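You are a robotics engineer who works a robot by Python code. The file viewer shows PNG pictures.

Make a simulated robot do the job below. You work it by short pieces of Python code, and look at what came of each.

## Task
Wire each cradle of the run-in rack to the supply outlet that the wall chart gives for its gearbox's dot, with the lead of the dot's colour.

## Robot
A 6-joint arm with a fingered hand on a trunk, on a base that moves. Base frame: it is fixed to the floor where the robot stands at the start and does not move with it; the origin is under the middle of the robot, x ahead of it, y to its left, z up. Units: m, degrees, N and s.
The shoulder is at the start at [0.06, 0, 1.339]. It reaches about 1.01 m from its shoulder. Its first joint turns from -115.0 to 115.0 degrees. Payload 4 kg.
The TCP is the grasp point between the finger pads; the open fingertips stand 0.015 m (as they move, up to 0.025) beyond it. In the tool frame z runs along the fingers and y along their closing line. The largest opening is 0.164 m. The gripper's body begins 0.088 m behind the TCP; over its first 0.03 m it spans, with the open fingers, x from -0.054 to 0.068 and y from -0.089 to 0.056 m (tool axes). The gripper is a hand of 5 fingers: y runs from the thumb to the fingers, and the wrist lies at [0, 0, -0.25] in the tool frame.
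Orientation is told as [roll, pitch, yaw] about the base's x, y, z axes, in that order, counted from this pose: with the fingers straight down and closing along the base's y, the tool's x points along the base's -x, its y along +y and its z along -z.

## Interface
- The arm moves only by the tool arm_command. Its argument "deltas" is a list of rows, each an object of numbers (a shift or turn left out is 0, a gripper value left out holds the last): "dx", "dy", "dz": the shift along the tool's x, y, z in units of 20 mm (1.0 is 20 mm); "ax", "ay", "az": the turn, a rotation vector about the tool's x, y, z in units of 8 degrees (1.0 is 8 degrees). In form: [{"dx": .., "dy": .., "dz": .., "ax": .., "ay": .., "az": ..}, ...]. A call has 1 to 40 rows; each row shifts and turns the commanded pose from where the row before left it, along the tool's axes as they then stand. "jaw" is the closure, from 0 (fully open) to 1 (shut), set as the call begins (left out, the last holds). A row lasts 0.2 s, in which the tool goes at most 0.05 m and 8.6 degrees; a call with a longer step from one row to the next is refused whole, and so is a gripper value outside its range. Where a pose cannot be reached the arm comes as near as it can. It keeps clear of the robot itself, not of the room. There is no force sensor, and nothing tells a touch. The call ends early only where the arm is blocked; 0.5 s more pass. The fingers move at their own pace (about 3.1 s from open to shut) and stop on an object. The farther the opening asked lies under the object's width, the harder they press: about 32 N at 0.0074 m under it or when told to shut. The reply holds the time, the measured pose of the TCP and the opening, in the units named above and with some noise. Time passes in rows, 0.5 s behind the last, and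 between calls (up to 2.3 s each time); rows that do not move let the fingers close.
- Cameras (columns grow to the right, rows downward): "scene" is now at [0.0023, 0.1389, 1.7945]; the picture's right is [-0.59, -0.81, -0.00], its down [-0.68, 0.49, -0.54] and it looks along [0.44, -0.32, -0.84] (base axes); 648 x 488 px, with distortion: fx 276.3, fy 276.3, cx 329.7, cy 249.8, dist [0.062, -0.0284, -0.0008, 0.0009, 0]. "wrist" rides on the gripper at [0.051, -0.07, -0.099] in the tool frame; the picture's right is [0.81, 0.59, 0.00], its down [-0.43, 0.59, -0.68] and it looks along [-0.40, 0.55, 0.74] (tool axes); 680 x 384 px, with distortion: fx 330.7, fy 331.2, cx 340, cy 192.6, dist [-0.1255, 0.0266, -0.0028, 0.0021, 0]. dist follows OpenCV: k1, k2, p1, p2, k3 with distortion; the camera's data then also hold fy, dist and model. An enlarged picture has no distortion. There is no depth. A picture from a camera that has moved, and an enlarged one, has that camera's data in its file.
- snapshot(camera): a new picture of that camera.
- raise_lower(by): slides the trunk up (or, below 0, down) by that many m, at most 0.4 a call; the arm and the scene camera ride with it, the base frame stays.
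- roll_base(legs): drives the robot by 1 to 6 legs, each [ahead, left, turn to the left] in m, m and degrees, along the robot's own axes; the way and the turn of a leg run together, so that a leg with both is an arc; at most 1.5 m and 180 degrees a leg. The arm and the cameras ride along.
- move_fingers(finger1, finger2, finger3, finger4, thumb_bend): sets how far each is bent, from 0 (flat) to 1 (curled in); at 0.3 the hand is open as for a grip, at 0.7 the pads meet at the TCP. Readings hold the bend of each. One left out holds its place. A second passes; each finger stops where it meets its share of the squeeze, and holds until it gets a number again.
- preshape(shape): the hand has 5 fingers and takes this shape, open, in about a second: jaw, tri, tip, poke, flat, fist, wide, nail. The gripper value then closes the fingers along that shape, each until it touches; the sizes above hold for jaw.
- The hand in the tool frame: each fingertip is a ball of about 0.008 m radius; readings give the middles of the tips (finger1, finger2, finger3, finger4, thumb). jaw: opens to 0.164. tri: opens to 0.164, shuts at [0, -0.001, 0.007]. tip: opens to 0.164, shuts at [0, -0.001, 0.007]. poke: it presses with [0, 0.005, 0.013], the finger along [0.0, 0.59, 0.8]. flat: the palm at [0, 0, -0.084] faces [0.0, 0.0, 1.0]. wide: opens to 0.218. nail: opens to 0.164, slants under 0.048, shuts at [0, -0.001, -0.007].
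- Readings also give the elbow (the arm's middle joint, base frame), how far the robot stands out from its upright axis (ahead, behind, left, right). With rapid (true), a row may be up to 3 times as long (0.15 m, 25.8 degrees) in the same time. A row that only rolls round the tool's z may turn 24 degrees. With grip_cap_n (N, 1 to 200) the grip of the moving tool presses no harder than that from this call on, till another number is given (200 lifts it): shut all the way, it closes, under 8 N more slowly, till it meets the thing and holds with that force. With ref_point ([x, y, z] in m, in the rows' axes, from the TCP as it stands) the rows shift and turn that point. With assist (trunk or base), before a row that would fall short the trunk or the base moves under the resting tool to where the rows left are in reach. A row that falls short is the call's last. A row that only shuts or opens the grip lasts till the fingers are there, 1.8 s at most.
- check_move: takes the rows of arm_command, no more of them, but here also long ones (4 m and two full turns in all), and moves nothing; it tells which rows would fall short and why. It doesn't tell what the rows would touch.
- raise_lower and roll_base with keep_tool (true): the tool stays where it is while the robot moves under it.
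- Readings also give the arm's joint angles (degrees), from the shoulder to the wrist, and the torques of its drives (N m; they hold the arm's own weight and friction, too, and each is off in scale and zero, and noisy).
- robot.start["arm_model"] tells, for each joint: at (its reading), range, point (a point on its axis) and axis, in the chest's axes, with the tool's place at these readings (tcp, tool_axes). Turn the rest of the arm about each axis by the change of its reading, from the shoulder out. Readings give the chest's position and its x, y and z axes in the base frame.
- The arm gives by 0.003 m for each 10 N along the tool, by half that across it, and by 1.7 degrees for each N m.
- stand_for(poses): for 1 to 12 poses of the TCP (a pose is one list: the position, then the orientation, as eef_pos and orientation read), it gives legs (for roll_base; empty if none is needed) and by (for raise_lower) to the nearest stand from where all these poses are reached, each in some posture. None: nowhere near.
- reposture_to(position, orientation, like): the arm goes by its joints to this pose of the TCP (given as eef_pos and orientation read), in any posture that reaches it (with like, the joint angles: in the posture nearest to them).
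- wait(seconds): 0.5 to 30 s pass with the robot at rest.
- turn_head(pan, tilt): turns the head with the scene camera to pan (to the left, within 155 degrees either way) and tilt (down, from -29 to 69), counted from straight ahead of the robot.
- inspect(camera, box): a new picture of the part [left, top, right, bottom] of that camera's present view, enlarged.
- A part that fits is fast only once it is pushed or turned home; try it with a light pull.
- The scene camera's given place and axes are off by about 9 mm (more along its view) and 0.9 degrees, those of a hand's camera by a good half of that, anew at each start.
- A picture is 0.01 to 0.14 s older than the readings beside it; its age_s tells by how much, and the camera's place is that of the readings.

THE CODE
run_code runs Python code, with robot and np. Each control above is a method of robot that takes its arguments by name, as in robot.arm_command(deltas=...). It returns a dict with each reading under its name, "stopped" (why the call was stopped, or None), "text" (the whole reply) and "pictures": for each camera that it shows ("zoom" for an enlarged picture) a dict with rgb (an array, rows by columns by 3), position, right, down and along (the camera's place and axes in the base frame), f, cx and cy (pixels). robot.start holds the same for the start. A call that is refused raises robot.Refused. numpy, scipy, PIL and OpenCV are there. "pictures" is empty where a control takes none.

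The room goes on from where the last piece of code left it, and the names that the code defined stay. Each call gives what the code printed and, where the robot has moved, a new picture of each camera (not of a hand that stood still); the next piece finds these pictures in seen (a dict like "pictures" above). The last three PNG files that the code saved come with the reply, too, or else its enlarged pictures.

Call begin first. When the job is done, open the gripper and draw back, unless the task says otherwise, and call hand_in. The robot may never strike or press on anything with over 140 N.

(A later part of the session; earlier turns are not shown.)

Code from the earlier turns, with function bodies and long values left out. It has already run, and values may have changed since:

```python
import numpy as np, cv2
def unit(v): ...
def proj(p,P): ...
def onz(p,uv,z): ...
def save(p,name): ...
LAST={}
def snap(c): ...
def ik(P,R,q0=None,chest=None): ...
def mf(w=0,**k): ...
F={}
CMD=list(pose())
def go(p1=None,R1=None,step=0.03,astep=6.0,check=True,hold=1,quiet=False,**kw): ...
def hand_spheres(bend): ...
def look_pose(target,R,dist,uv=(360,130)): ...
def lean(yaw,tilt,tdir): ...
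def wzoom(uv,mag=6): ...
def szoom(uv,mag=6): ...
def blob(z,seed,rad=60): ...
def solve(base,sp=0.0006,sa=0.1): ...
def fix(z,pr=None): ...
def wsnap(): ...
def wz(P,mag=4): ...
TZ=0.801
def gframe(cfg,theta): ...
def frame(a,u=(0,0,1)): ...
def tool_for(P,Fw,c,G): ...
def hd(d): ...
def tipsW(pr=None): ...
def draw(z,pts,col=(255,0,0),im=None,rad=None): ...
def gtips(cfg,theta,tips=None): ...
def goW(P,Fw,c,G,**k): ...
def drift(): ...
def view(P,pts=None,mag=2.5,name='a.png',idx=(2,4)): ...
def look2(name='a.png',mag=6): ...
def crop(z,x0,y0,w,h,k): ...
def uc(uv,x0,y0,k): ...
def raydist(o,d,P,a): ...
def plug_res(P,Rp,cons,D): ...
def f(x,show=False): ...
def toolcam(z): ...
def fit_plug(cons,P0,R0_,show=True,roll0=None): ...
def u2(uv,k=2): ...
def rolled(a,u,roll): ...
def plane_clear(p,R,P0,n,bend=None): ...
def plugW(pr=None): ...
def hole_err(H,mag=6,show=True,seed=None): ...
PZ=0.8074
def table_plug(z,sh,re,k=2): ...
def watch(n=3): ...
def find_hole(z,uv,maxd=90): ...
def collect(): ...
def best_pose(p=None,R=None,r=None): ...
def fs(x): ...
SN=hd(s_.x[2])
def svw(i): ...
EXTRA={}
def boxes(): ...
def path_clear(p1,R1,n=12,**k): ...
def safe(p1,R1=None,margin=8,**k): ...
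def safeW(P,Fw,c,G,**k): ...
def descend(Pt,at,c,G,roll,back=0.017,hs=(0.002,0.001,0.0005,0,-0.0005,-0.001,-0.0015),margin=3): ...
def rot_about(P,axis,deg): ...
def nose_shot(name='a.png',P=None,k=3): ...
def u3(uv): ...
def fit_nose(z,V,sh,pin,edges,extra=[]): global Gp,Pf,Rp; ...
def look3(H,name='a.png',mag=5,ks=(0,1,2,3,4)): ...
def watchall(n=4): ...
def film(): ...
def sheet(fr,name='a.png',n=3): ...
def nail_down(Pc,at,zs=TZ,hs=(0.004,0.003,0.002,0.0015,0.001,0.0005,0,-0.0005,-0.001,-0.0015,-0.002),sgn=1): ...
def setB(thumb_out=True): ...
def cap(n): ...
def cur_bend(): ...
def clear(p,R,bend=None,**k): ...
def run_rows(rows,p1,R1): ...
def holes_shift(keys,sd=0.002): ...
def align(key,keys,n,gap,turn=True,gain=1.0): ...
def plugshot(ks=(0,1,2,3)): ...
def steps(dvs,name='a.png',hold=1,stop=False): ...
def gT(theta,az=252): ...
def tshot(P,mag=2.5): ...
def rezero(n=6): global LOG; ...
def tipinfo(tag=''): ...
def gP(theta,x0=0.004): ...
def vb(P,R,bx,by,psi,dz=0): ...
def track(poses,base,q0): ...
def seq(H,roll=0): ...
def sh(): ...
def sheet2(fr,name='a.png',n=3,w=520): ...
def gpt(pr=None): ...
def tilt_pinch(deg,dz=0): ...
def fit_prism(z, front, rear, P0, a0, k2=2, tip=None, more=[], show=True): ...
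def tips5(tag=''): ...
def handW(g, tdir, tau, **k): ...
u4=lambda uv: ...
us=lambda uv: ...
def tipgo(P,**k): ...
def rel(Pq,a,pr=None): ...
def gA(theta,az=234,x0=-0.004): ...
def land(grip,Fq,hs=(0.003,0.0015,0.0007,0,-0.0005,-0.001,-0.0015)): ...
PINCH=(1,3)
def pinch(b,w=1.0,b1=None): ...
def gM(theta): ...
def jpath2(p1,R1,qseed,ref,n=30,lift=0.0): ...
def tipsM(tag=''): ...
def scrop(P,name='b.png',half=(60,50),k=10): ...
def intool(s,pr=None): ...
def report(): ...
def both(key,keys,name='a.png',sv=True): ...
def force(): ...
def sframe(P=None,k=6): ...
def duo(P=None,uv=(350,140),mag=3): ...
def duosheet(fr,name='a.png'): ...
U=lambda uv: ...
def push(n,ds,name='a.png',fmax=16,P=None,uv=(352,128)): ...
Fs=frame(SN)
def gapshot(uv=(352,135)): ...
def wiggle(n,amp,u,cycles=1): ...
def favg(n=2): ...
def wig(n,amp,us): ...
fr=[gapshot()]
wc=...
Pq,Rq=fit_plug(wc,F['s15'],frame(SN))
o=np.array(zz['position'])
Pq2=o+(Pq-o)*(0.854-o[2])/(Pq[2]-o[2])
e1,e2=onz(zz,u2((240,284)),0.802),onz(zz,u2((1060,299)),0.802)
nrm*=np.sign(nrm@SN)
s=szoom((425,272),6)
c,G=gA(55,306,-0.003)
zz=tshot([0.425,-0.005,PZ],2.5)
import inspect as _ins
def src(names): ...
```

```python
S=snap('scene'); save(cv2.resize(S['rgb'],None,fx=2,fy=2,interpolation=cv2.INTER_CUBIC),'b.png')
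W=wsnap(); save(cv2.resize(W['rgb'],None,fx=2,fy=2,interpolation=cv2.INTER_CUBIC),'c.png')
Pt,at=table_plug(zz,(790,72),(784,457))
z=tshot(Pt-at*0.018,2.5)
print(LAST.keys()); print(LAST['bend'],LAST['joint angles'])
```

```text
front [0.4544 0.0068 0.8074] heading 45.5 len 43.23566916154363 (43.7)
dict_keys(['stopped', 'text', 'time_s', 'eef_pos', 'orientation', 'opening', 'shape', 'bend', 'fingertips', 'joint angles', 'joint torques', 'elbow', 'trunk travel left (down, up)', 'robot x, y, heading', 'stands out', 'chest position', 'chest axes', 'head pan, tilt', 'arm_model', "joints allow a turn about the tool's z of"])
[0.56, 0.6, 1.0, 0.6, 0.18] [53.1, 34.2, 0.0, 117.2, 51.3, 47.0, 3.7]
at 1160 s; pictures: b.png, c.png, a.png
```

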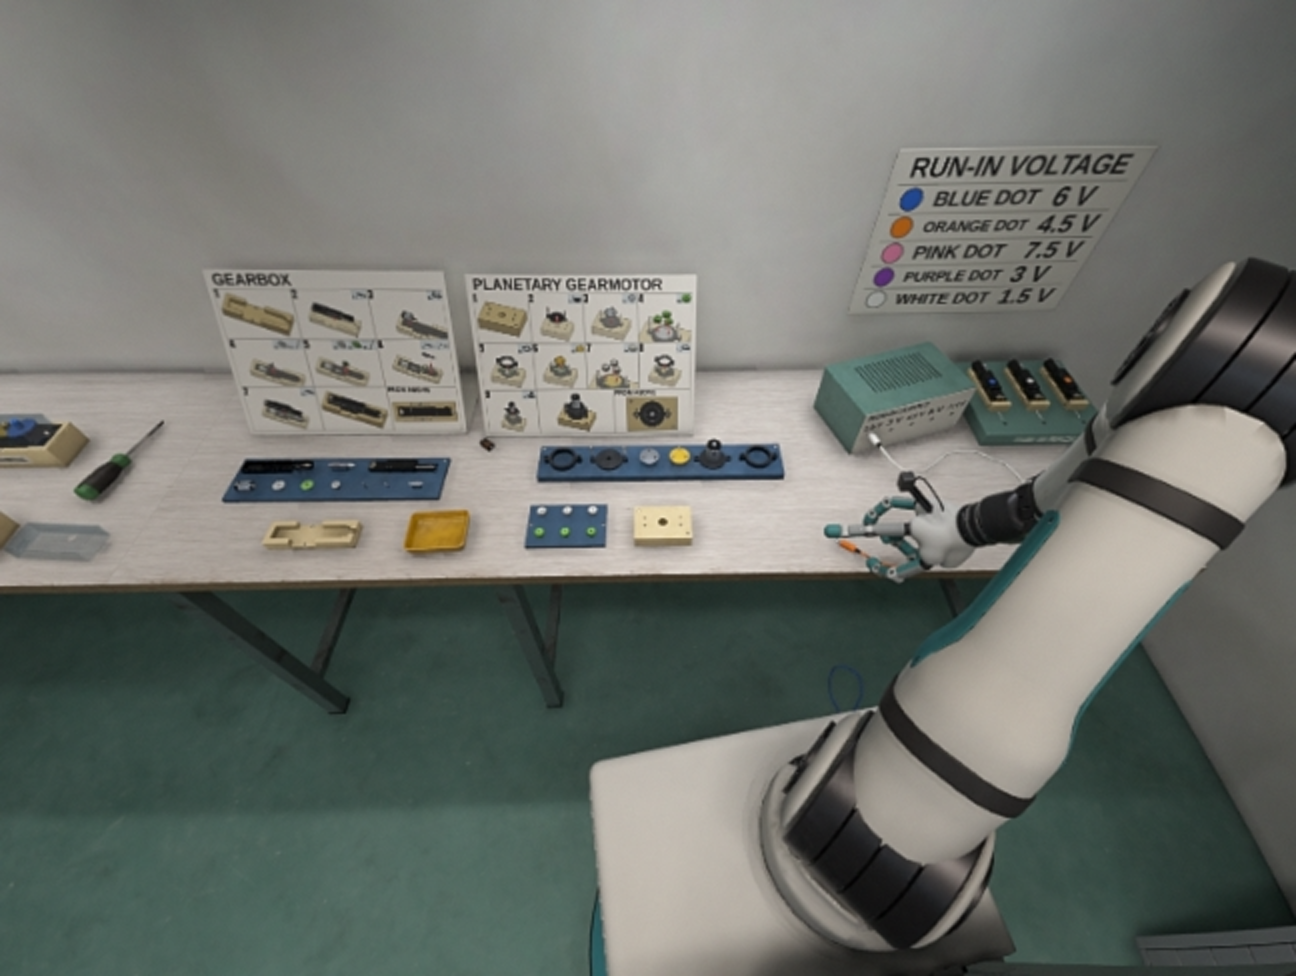

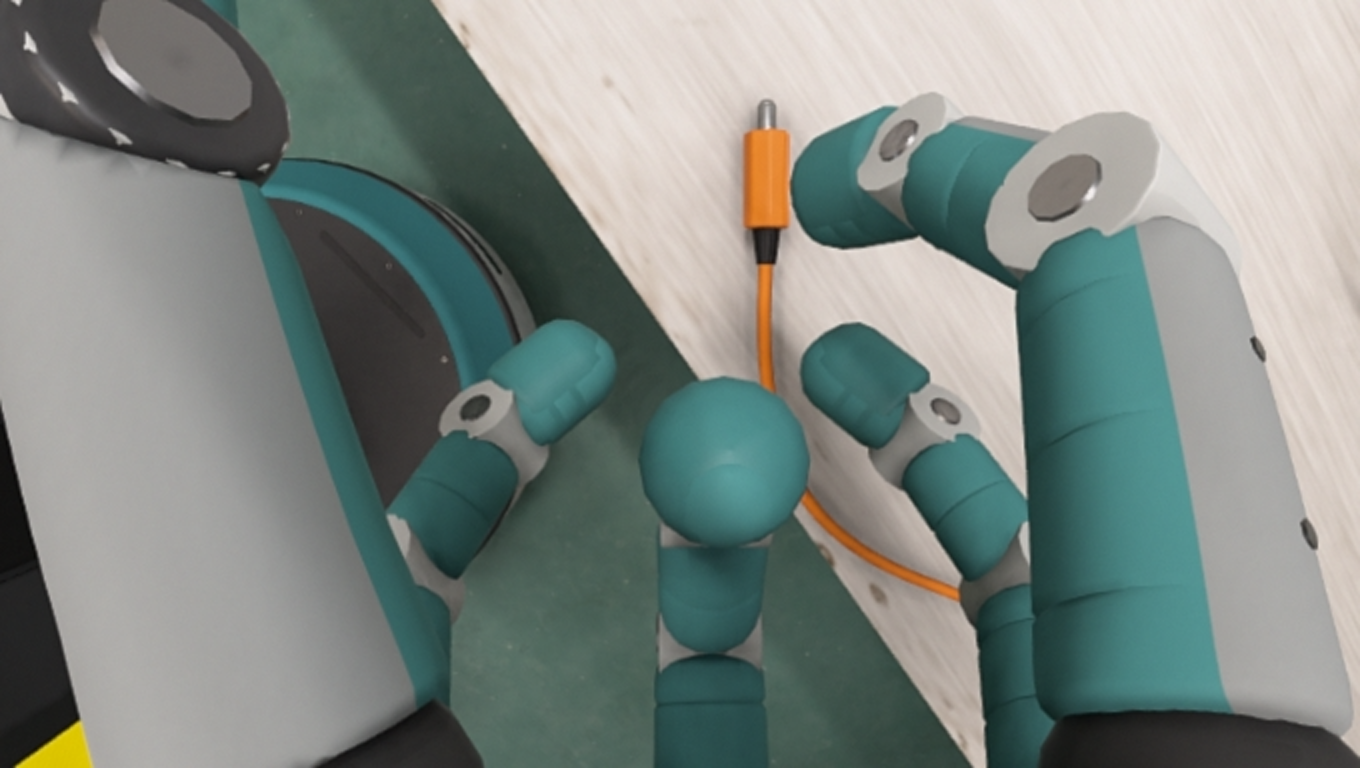

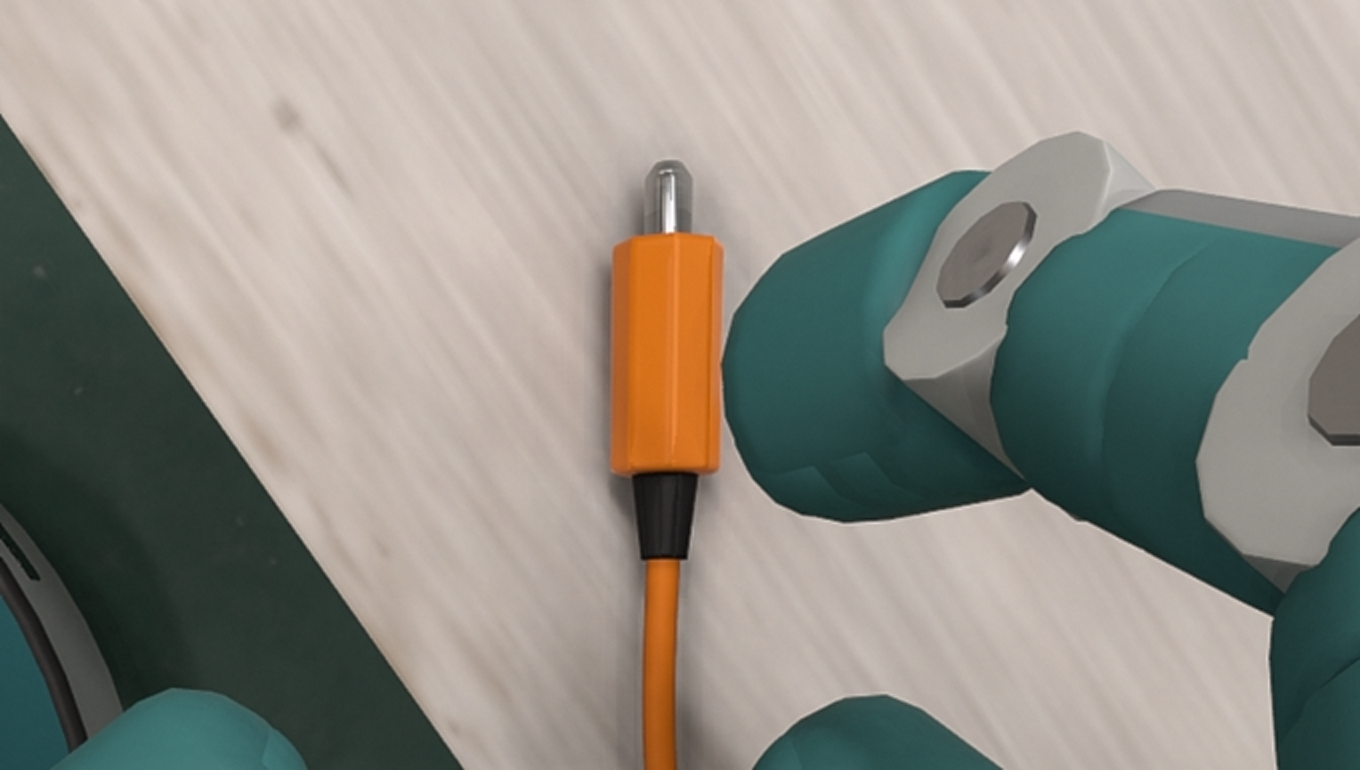

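```python
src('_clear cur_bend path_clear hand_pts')
Pt,at=table_plug(z,(668,178),(663,556))
for th in (35,40,45,50,55,65):
    c_,G_=gA(th,306,-0.003); grip=Pt-at*0.0335; grip[2]=TZ+0.010
    p,R=tool_for(grip,frame(at),c_,G_)
    print(th,clear(p,R,bend=[0.56,0.69,1.0,0.69,0.18]),ik(p,R))
tips5()
```

```text
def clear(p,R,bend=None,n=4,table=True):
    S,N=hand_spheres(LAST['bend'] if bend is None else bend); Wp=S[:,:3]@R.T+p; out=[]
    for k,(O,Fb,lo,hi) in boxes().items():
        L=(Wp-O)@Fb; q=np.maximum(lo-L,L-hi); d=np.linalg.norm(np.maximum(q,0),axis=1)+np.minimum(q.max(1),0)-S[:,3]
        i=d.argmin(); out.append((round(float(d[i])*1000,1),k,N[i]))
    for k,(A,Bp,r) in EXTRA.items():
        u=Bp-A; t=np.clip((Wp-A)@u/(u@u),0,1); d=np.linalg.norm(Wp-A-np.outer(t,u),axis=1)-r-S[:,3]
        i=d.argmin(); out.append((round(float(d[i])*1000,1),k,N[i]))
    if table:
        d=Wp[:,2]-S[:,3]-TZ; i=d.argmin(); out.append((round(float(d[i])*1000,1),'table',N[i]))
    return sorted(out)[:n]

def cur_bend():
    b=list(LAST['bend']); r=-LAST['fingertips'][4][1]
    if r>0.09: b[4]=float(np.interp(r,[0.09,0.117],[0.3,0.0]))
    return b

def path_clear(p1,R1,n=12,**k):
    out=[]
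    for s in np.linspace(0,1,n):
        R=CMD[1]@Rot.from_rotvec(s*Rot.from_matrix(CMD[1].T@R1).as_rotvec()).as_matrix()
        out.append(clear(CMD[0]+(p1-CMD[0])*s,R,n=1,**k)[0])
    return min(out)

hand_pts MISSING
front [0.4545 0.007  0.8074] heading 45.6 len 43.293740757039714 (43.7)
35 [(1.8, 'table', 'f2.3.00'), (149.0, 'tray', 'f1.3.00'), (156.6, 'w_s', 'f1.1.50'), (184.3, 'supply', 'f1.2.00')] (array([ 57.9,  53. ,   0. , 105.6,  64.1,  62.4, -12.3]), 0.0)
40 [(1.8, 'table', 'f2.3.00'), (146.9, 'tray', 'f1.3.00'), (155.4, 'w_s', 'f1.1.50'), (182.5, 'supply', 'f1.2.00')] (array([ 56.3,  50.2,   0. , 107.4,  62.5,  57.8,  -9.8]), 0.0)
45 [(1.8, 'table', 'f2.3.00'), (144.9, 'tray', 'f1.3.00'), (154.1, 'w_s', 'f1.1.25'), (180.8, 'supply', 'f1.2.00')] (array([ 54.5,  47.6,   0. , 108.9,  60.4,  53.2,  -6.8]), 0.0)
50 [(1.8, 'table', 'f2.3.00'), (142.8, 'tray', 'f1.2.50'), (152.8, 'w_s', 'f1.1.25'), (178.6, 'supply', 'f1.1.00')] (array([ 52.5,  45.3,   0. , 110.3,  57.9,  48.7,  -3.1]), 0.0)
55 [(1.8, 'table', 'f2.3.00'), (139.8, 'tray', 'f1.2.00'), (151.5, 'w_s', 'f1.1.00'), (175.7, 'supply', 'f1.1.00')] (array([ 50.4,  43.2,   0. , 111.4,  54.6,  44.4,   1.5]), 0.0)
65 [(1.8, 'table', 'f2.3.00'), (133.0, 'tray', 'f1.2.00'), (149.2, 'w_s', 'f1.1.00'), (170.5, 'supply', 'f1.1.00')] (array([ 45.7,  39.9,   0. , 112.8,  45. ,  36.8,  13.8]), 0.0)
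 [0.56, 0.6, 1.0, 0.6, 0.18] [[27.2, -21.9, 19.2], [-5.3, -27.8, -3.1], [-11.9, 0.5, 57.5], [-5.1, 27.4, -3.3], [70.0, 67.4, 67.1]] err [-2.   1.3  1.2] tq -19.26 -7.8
at 1160 s; pictures: none, as the robot has not moved
```

```python
c,G=gA(40,306,-0.003)
pinch(0.672); tips5()
grip=Pt-at*0.0335; grip[2]=TZ+0.010; Fq=frame(at)
safeW(grip+[0,0,0.035],Fq,c,G,step=0.01,astep=3,hold=2)
safeW(grip+[0,0,0.014],Fq,c,G,step=0.005,astep=3,hold=3)
go(hold=2,quiet=True); go(hold=2,quiet=True)
tips5()
z1=tshot(Pt-at*0.018,2.5)
```

```text
[0.56, 0.67, 1.0, 0.67, 0.18] [[21.3, -21.9, 25.5], [-0.9, -13.4, -2.5], [-26.4, 0.5, 52.4], [-0.9, 13.6, -1.8], [50.2, 67.4, 82.9]] err [-2.   1.3  1.2] tq -18.71 -8.32
t 1163.6 err mm [-2.   1.8  3.1] deg [0.06 0.04 0.06] q [56.1, 44.2, 0.0, 110.4, 60.9, 59.0, -6.7] chest [-0.0349, 0.247, 1.141]
t 1165.3 err mm [-0.9  1.7  1.1] deg [ 0.06  0.04 -0.04] q [56.1, 47.3, 0.0, 109.2, 62.0, 58.1, -8.6] chest [-0.0348, 0.247, 1.141]
 [0.56, 0.67, 1.0, 0.67, 0.18] [[21.3, -21.9, 25.5], [-0.9, -13.4, -2.5], [-26.4, 0.5, 52.4], [-0.9, 13.6, -1.8], [50.2, 67.4, 82.9]] err [-0.9  1.7  1.1] tq -21.38 -6.61
at 1167 s; pictures: scene, wrist, a.png
```

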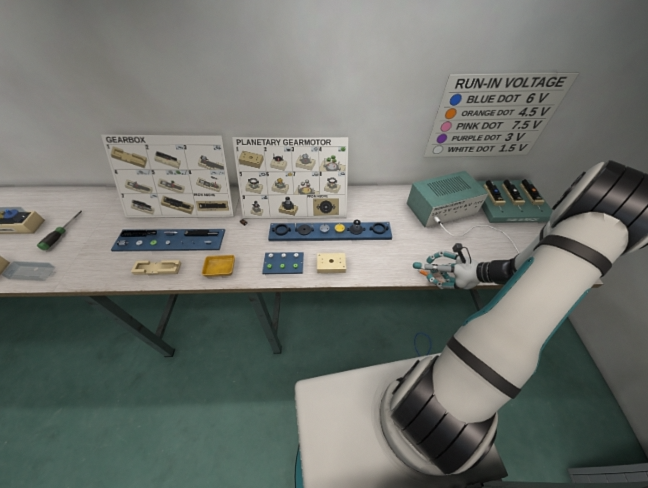

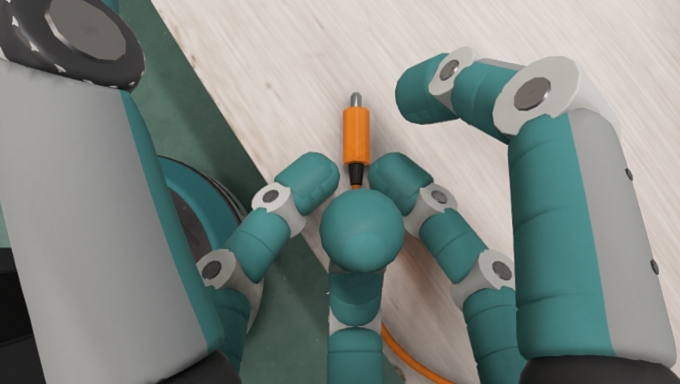

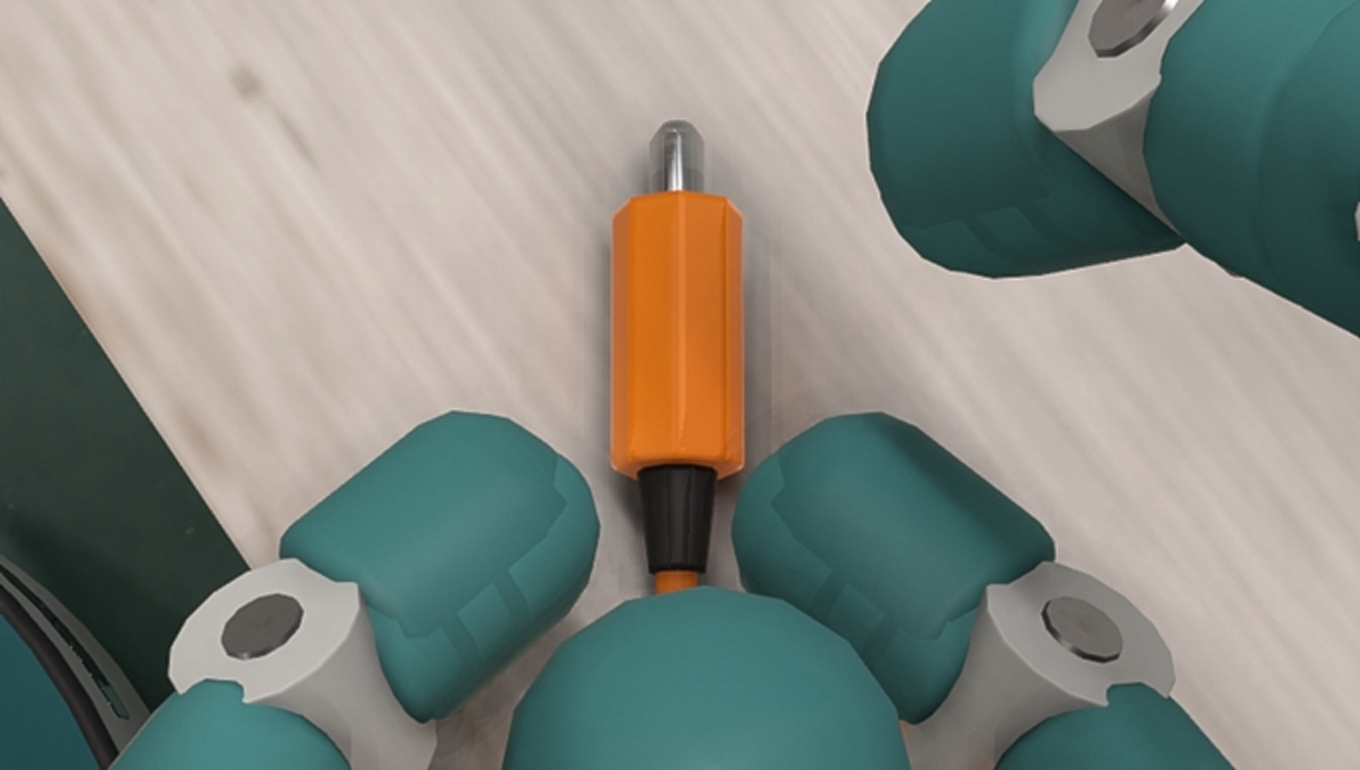

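```python
Pt,at=table_plug(z1,(677,143),(677,582))
rel(Pt,at)
grip=Pt-at*0.033; grip[2]=TZ+0.010; Fq=frame(at)
TQ0=np.array(LAST['joint torques']); Pf=c.copy()
off=best_pose()[0]-CMD[0]; off[2]=0
t0=[LAST['fingertips'][i] for i in PINCH]
for h in (0.008,0.004,0.0025,0.0015,0.0008,0.0002,-0.0004,-0.001,-0.0016):
    goW(grip+[0,0,h]-off,Fq,c,G,step=0.002,hold=2,quiet=True,check=False); tipinfo(h); print('    z tips',tipsW()[[1,3],2]-TZ,force().round(1))
    if [LAST['fingertips'][i] for i in PINCH]!=t0: print('touch'); break
rel(Pt,at)
z2=tshot(Pt-at*0.018,2.5)
```

```text
front [0.4543 0.0067 0.8074] heading 45.7 len 44.17667472287049 (43.7)
   f1 along -11.2 left/up [-20.   44.3] perp 48.6 z 0.8517
   f2 along -33.4 left/up [-11.5  16.3] perp 19.9 z 0.8237
   f3 along -58.9 left/up [ 2.3 71.2] perp 71.2 z 0.8786
   f4 along -33.3 left/up [15.5 17. ] perp 23.0 z 0.8244
   th along 17.7 left/up [ 69.3 101.7] perp 123.1 z 0.9091
0.008 bend [0.67, 0.67] gap 27.0 tips(a,l,u) [[-0.9, -13.4, -2.5], [-0.9, 13.6, -1.8]] err [-1.5  1.2  0.4] tq -21.73 -6.81
    z tips [0.0163 0.0171] [-0.9 -0.7  0.7]
0.004 bend [0.67, 0.67] gap 27.0 tips(a,l,u) [[-0.9, -13.4, -2.5], [-0.9, 13.6, -1.8]] err [-1.1 -0.2  2.3] tq -21.76 -6.35
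    z tips [0.013  0.0137] [-0.4 -0.1  0.2]
0.0025 bend [0.67, 0.67] gap 27.0 tips(a,l,u) [[-0.9, -13.4, -2.5], [-0.9, 13.6, -1.8]] err [-2.6  1.3  2.1] tq -21.46 -6.39
    z tips [0.0118 0.0125] [-0.2  0.  -0.3]
0.0015 bend [0.67, 0.67] gap 27.0 tips(a,l,u) [[-0.9, -13.4, -2.5], [-0.9, 13.6, -1.8]] err [-1.3  1.3  3.2] tq -21.3 -6.46
    z tips [0.0117 0.0124] [-0.7 -0.2  0.1]
0.0008 bend [0.67, 0.67] gap 27.0 tips(a,l,u) [[-0.9, -13.4, -2.5], [-0.9, 13.6, -1.8]] err [-1.3  1.3  3.9] tq -21.44 -6.42
    z tips [0.0116 0.0123] [-0.9 -0.1  0.5]
0.0002 bend [0.67, 0.67] gap 27.0 tips(a,l,u) [[-0.9, -13.4, -2.5], [-0.9, 13.6, -1.8]] err [-1.8  0.6  1.9] tq -21.49 -7.36
    z tips [0.0105 0.0113] [-0.5 -0.9  0.3]
-0.0004 bend [0.67, 0.67] gap 27.0 tips(a,l,u) [[-0.9, -13.4, -2.5], [-0.9, 13.6, -1.8]] err [-1.7  0.5  2.6] tq -21.94 -6.14
    z tips [0.0099 0.0106] [-1.4 -0.2  0.8]
-0.001 bend [0.67, 0.67] gap 27.0 tips(a,l,u) [[-0.9, -13.4, -2.5], [-0.9, 13.6, -1.8]] err [-0.1  0.5  1.9] tq -21.83 -6.03
    z tips [0.0086 0.0094] [-0.5 -0.1 -0. ]
-0.0016 bend [0.67, 0.67] gap 27.0 tips(a,l,u) [[-0.9, -13.4, -2.5], [-0.9, 13.6, -1.8]] err [-1.5  0.8  1.3] tq -21.17 -6.23
    z tips [0.0077 0.0084] [-0.6  0.3 -0.1]
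   f1 along -12.6 left/up [-22.5  29.4] perp 37.0 z 0.8368
   f2 along -34.8 left/up [-13.9   1.3] perp 14.0 z 0.8087
   f3 along -60.3 left/up [-0.2 56.2] perp 56.2 z 0.8636
   f4 along -34.8 left/up [13.  2.] perp 13.2 z 0.8094
   th along 16.3 left/up [66.8 86.8] perp 109.5 z 0.8942
at 1174 s; pictures: scene, wrist, a.png
```

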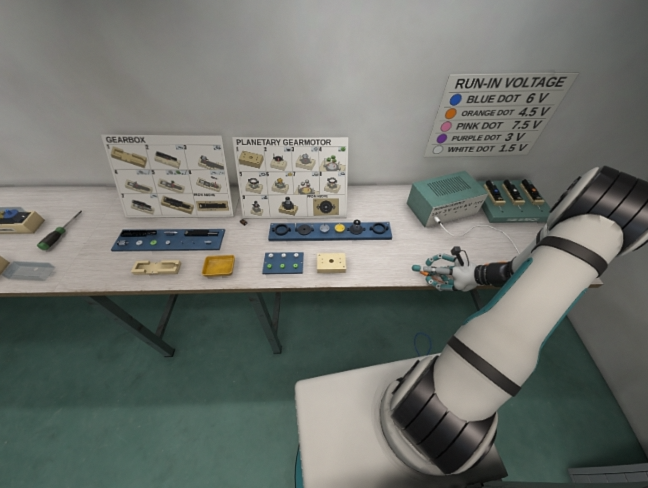

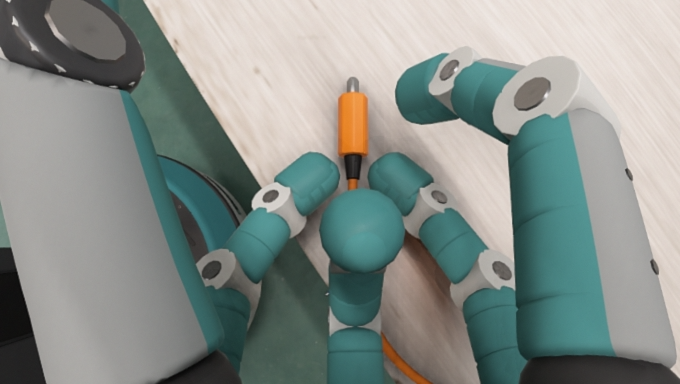

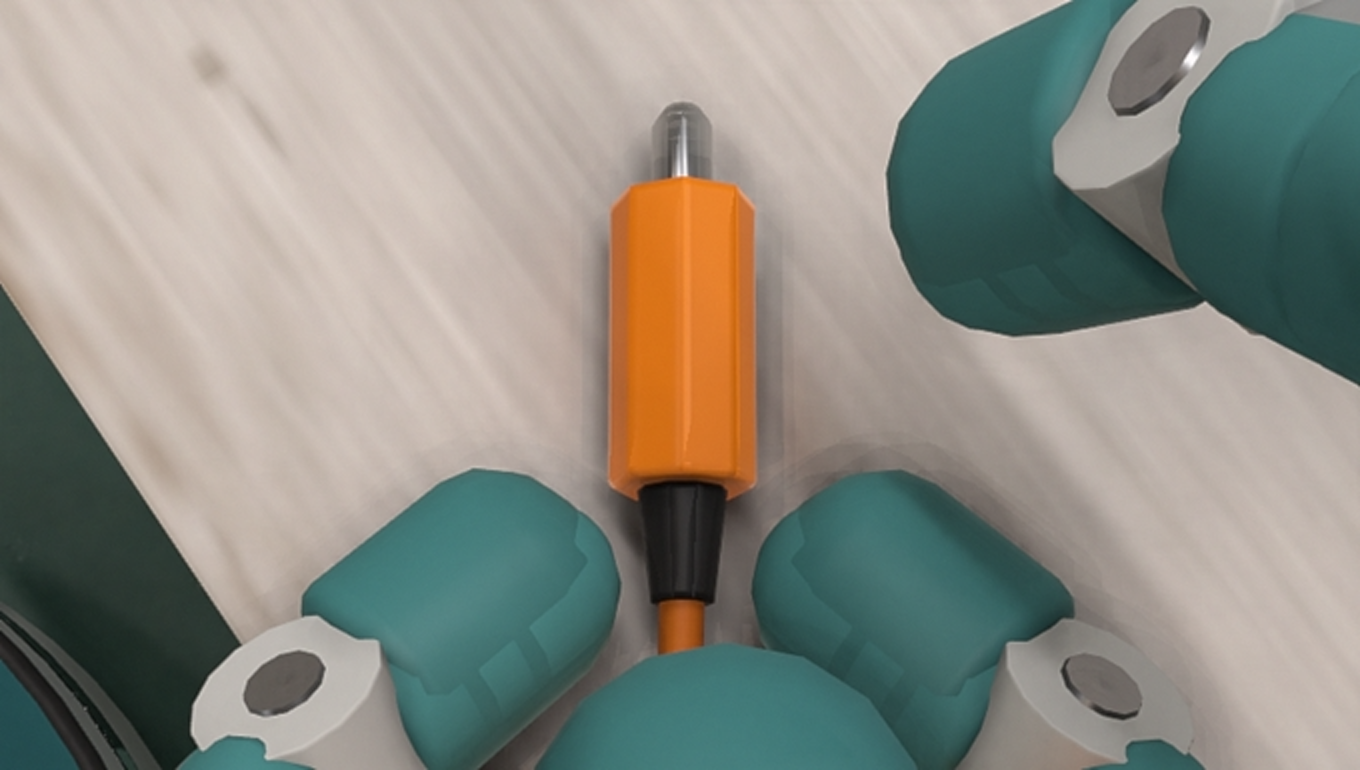

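```python
Pt2,at2=table_plug(z2,(682,127),(682,612))
Pq,Rq=fit_prism(z2,{0:(612,207),1:(629,184),2:(683,176),3:(738,185),4:(755,209)},{0:(609,485),4:(756,487)},Pt2,at2)
rel(Pq,Rq[:,0])
for h in (-0.0022,-0.0028,-0.0034,-0.004):
    goW(grip+[0,0,h]-off+at*0.001,Fq,c,G,step=0.002,hold=2,quiet=True,check=False); tipinfo(h); print('    z tips',tipsW()[[1,3],2]-TZ,force().round(1))
    if [LAST['fingertips'][i] for i in PINCH]!=t0: print('touch'); break
z3=tshot(Pt-at*0.018,2.5)
```

```text
front [0.4538 0.0058 0.8074] heading 45.7 len 44.51186416326886 (43.7)
P [0.4545 0.0063 0.8066] a [ 0.701  0.712 -0.032] head 45.4 elev -1.8 rms 0.56 sd [0.21 0.19 0.57] [1.1 0.3] sg 1
   f1 along -13.3 left/up [-22.1  29.8] perp 37.1 z 0.8368
   f2 along -34.6 left/up [-13.6   1.1] perp 13.7 z 0.8087
   f3 along -61.9 left/up [ 0.  55.1] perp 55.1 z 0.8636
   f4 along -34.7 left/up [13.3  1.8] perp 13.5 z 0.8094
   th along 13.4 left/up [67.3 88.1] perp 110.9 z 0.8942
-0.0022 bend [0.67, 0.67] gap 27.0 tips(a,l,u) [[-0.9, -13.4, -2.5], [-0.9, 13.6, -1.8]] err [-0.8  1.1  3.2] tq -21.99 -6.47
    z tips [0.0076 0.0083] [-0.6 -0.1  0.8]
-0.0028 bend [0.67, 0.67] gap 26.5 tips(a,l,u) [[-0.2, -12.9, -0.7], [-0.9, 13.6, -1.8]] err [-1.   1.7  2.5] tq -21.84 -7.13
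    z tips [0.009  0.0079] [-0.7 -1.2  0. ]
touch
at 1175 s; pictures: scene, wrist, a.png
```

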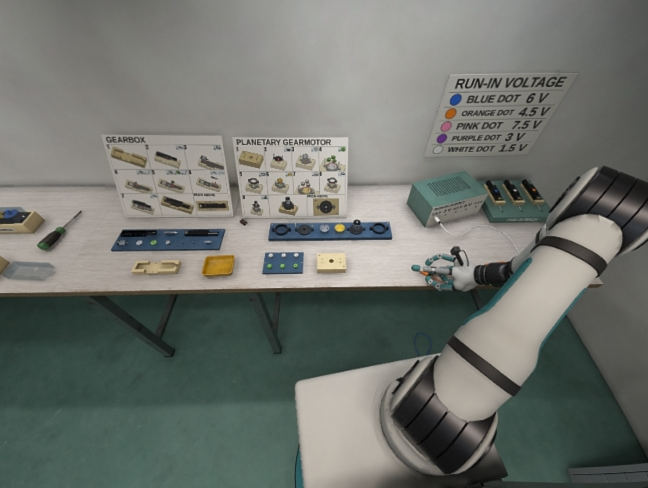

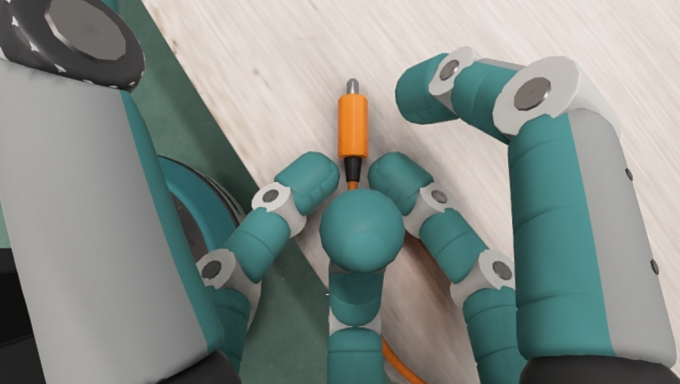

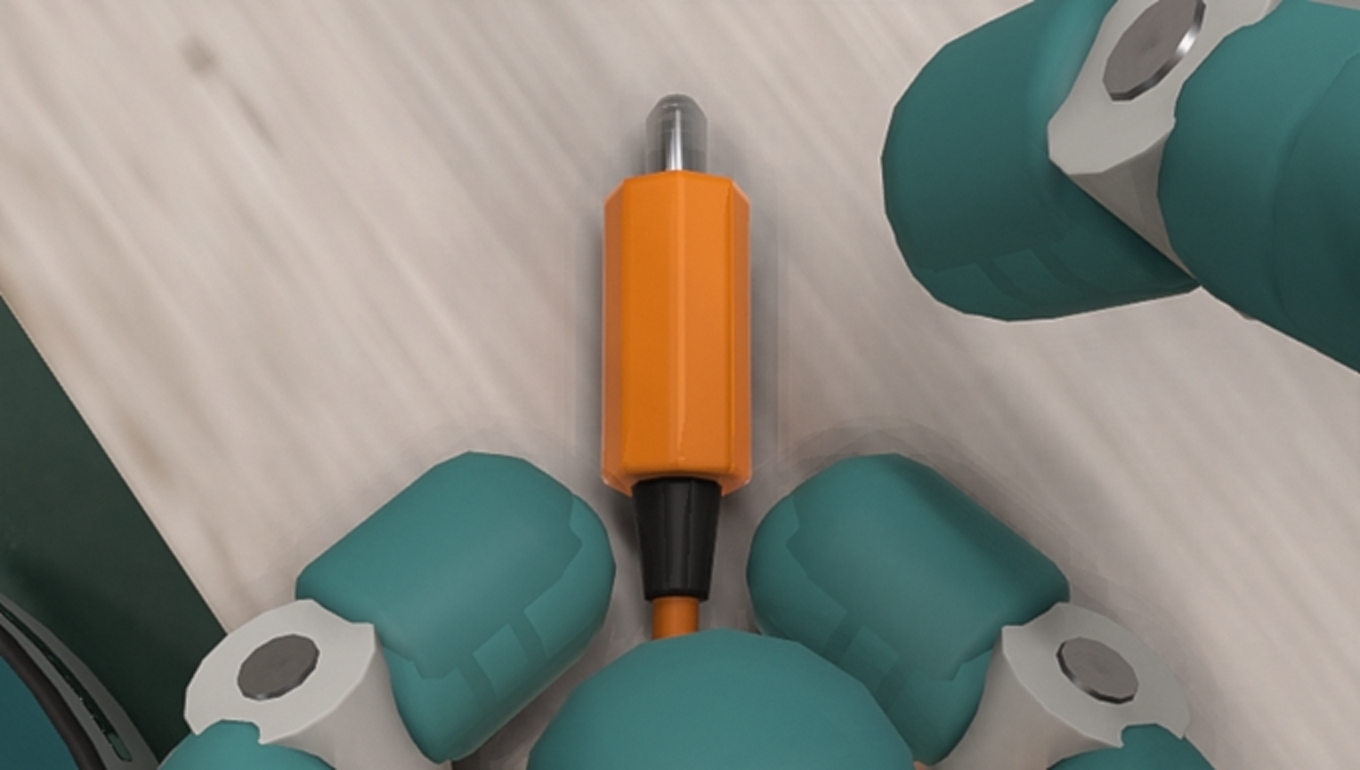

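```python
cap(12)
pinch(0.688); tipinfo('0.688')
go(CMD[0]+[0,0,-0.0007],step=0.002,hold=2,quiet=True,check=False); tipinfo('down')
za=wzoom((352,140),3)['rgb']
pinch(0.70); tipinfo('0.70')
zb=wzoom((352,140),3)['rgb']
pinch(0.713); tipinfo('0.713')
zc=wzoom((352,140),3)['rgb']
save(np.hstack([cv2.resize(x[:,190:490],None,fx=1.6,fy=1.6,interpolation=cv2.INTER_CUBIC) for x in (za,zb,zc)]),'a.png')
```

```text
0.688 bend [0.68, 0.68] gap 23.1 tips(a,l,u) [[-0.9, -11.8, -0.6], [-0.5, 11.3, -0.6]] err [-1.   1.7  2.4] tq -21.5 -6.58
down bend [0.68, 0.68] gap 23.1 tips(a,l,u) [[-0.9, -11.8, -0.6], [-0.5, 11.3, -0.6]] err [-1.   1.7  3.1] tq -22.28 -6.2
0.70 bend [0.7, 0.69] gap 18.0 tips(a,l,u) [[0.4, -8.2, -0.1], [-0.0, 9.8, -0.3]] err [-1.   1.7  3.1] tq -21.28 -6.34
0.713 bend [0.7, 0.69] gap 17.7 tips(a,l,u) [[0.1, -7.9, 1.4], [-0.0, 9.8, -0.3]] err [-1.   1.7  3.1] tq -21.28 -6.96
at 1182 s; pictures: scene, wrist, a.png
```

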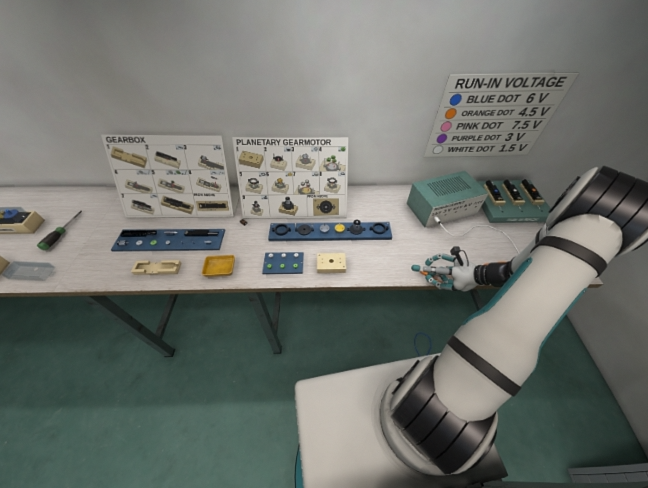

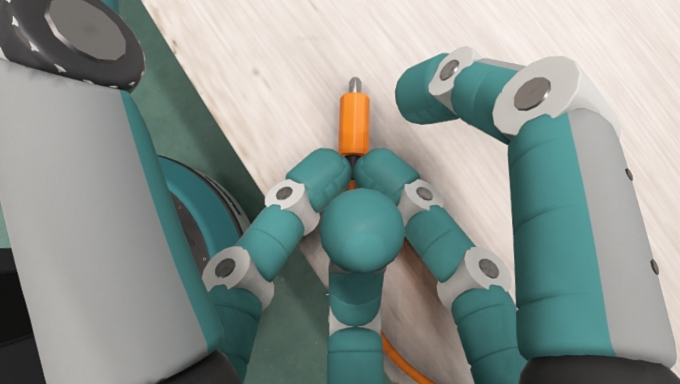

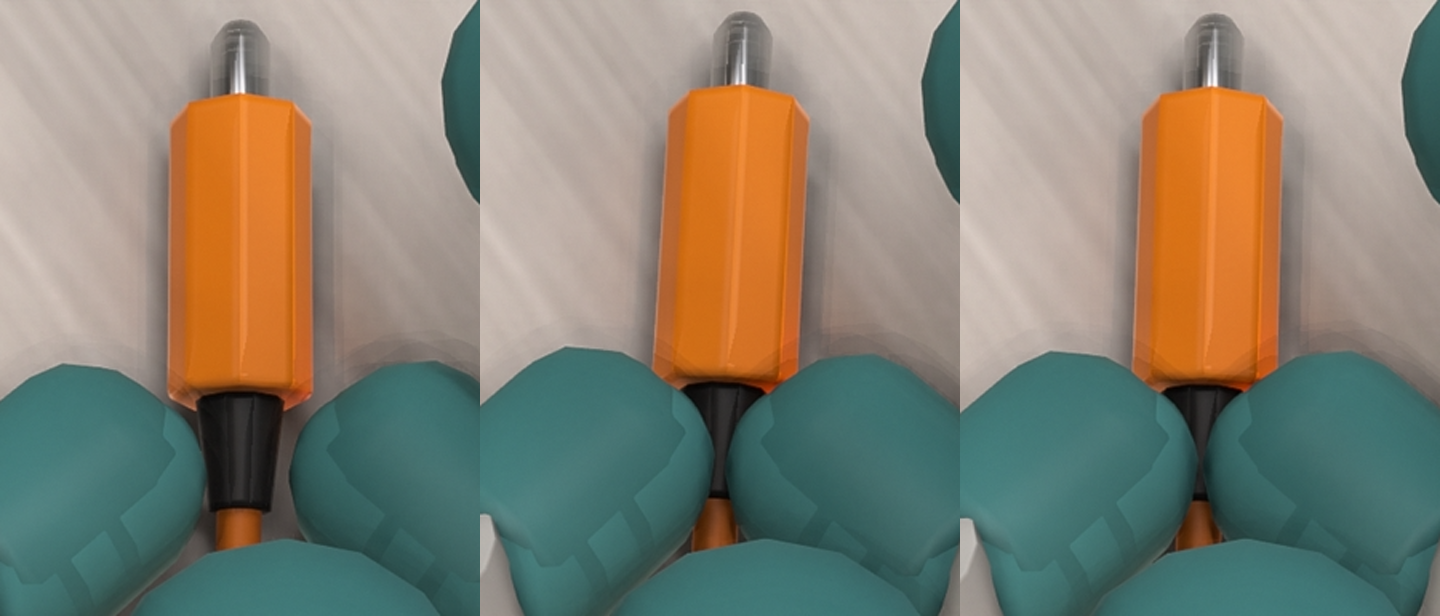

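```python
fr=[]
for d in (0.003,0.004,0.006):
    go(CMD[0]+[0,0,d],step=0.002,hold=2,quiet=True,check=False); tipinfo(d); fr.append(wzoom((352,140),3)['rgb'])
save(np.hstack([cv2.resize(x[:,190:490],None,fx=1.6,fy=1.6,interpolation=cv2.INTER_CUBIC) for x in fr]),'a.png')
```

```text
0.003 bend [0.7, 0.69] gap 17.7 tips(a,l,u) [[0.1, -7.9, 1.4], [-0.0, 9.8, -0.3]] err [-2.1  2.   0.4] tq -21.17 -7.22
0.004 bend [0.7, 0.69] gap 17.7 tips(a,l,u) [[0.1, -7.9, 1.4], [-0.0, 9.8, -0.3]] err [-2.1  1.4  0.6] tq -21.21 -6.8
0.006 bend [0.7, 0.69] gap 17.7 tips(a,l,u) [[0.1, -7.9, 1.4], [-0.0, 9.8, -0.3]] err [-2.   0.4  0.2] tq -21.11 -8.0
at 1186 s; pictures: scene, wrist, a.png
```

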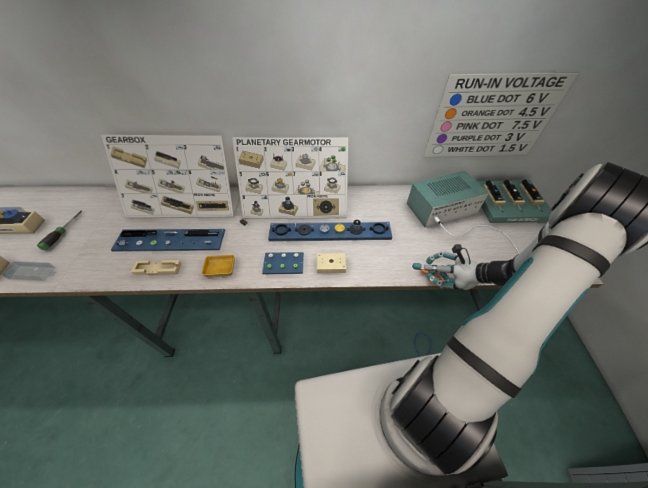

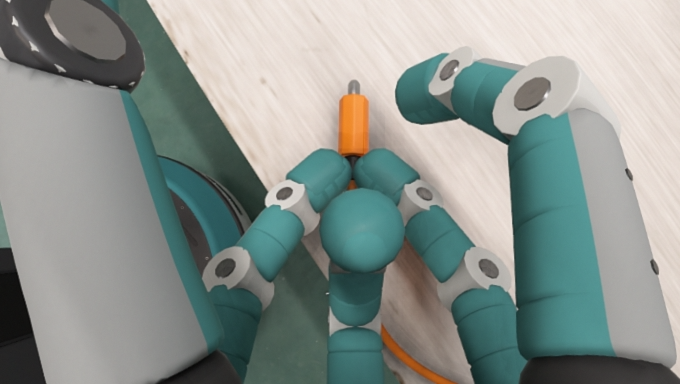

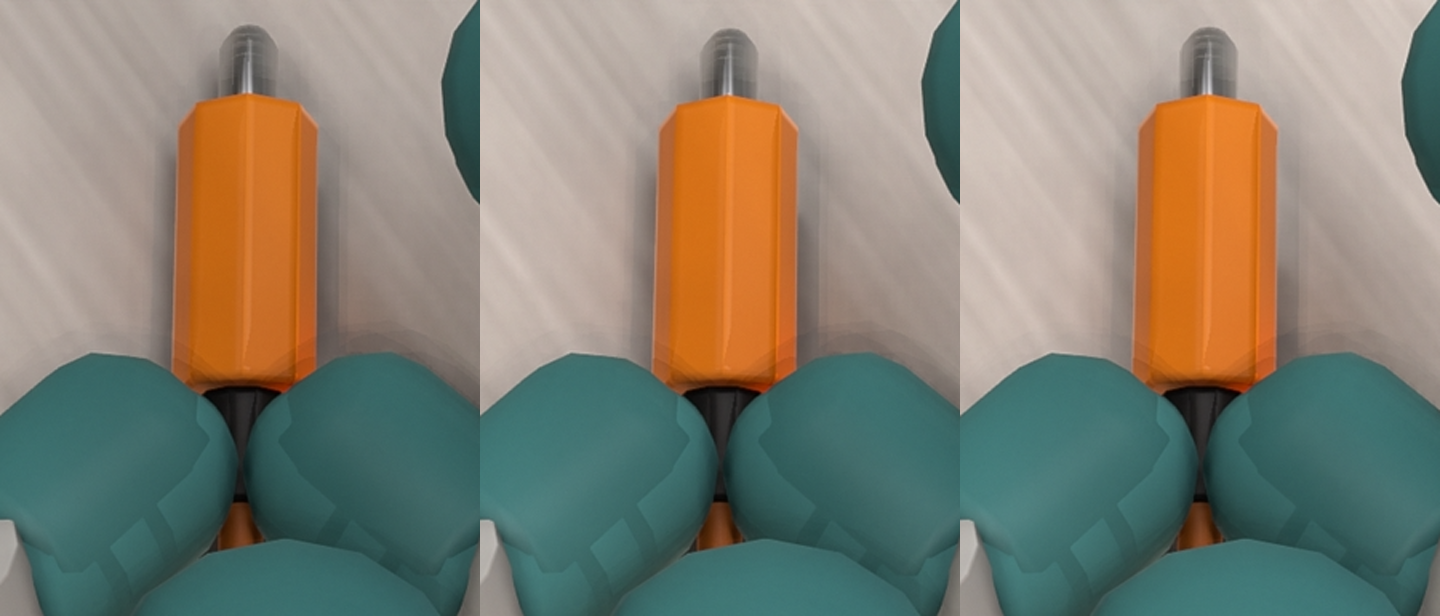

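```python
S=snap('scene'); s=szoom(proj(S,np.array([0.52,-0.22,0.82])),3.2); save(cv2.resize(s['rgb'],None,fx=2,fy=2,interpolation=cv2.INTER_CUBIC),'b.png')
zo=fix(wzoom((352,130),3)); save(cv2.resize(zo['rgb'],None,fx=2,fy=2,interpolation=cv2.INTER_CUBIC),'a.png')
print(F)
```

```text
{'rL': array([ 0.6433, -0.3959,  0.8401]), 'rM': array([ 0.6311, -0.4699,  0.8404]), 'rR': array([ 0.6188, -0.5437,  0.8407]), 's75': array([ 0.6754, -0.2973,  0.854 ]), 's6': array([ 0.6686, -0.2528,  0.854 ]), 'dB': array([ 0.739 , -0.4014,  0.8598]), 'dW': array([ 0.7193, -0.4704,  0.8672]), 's45': array([ 0.6619, -0.2083,  0.854 ]), 's3': array([ 0.6551, -0.1638,  0.854 ]), 's15': array([ 0.6484, -0.1193,  0.854 ]), 'dO': array([ 0.7063, -0.5342,  0.8672])}
at 1186 s; pictures: b.png, a.png
```

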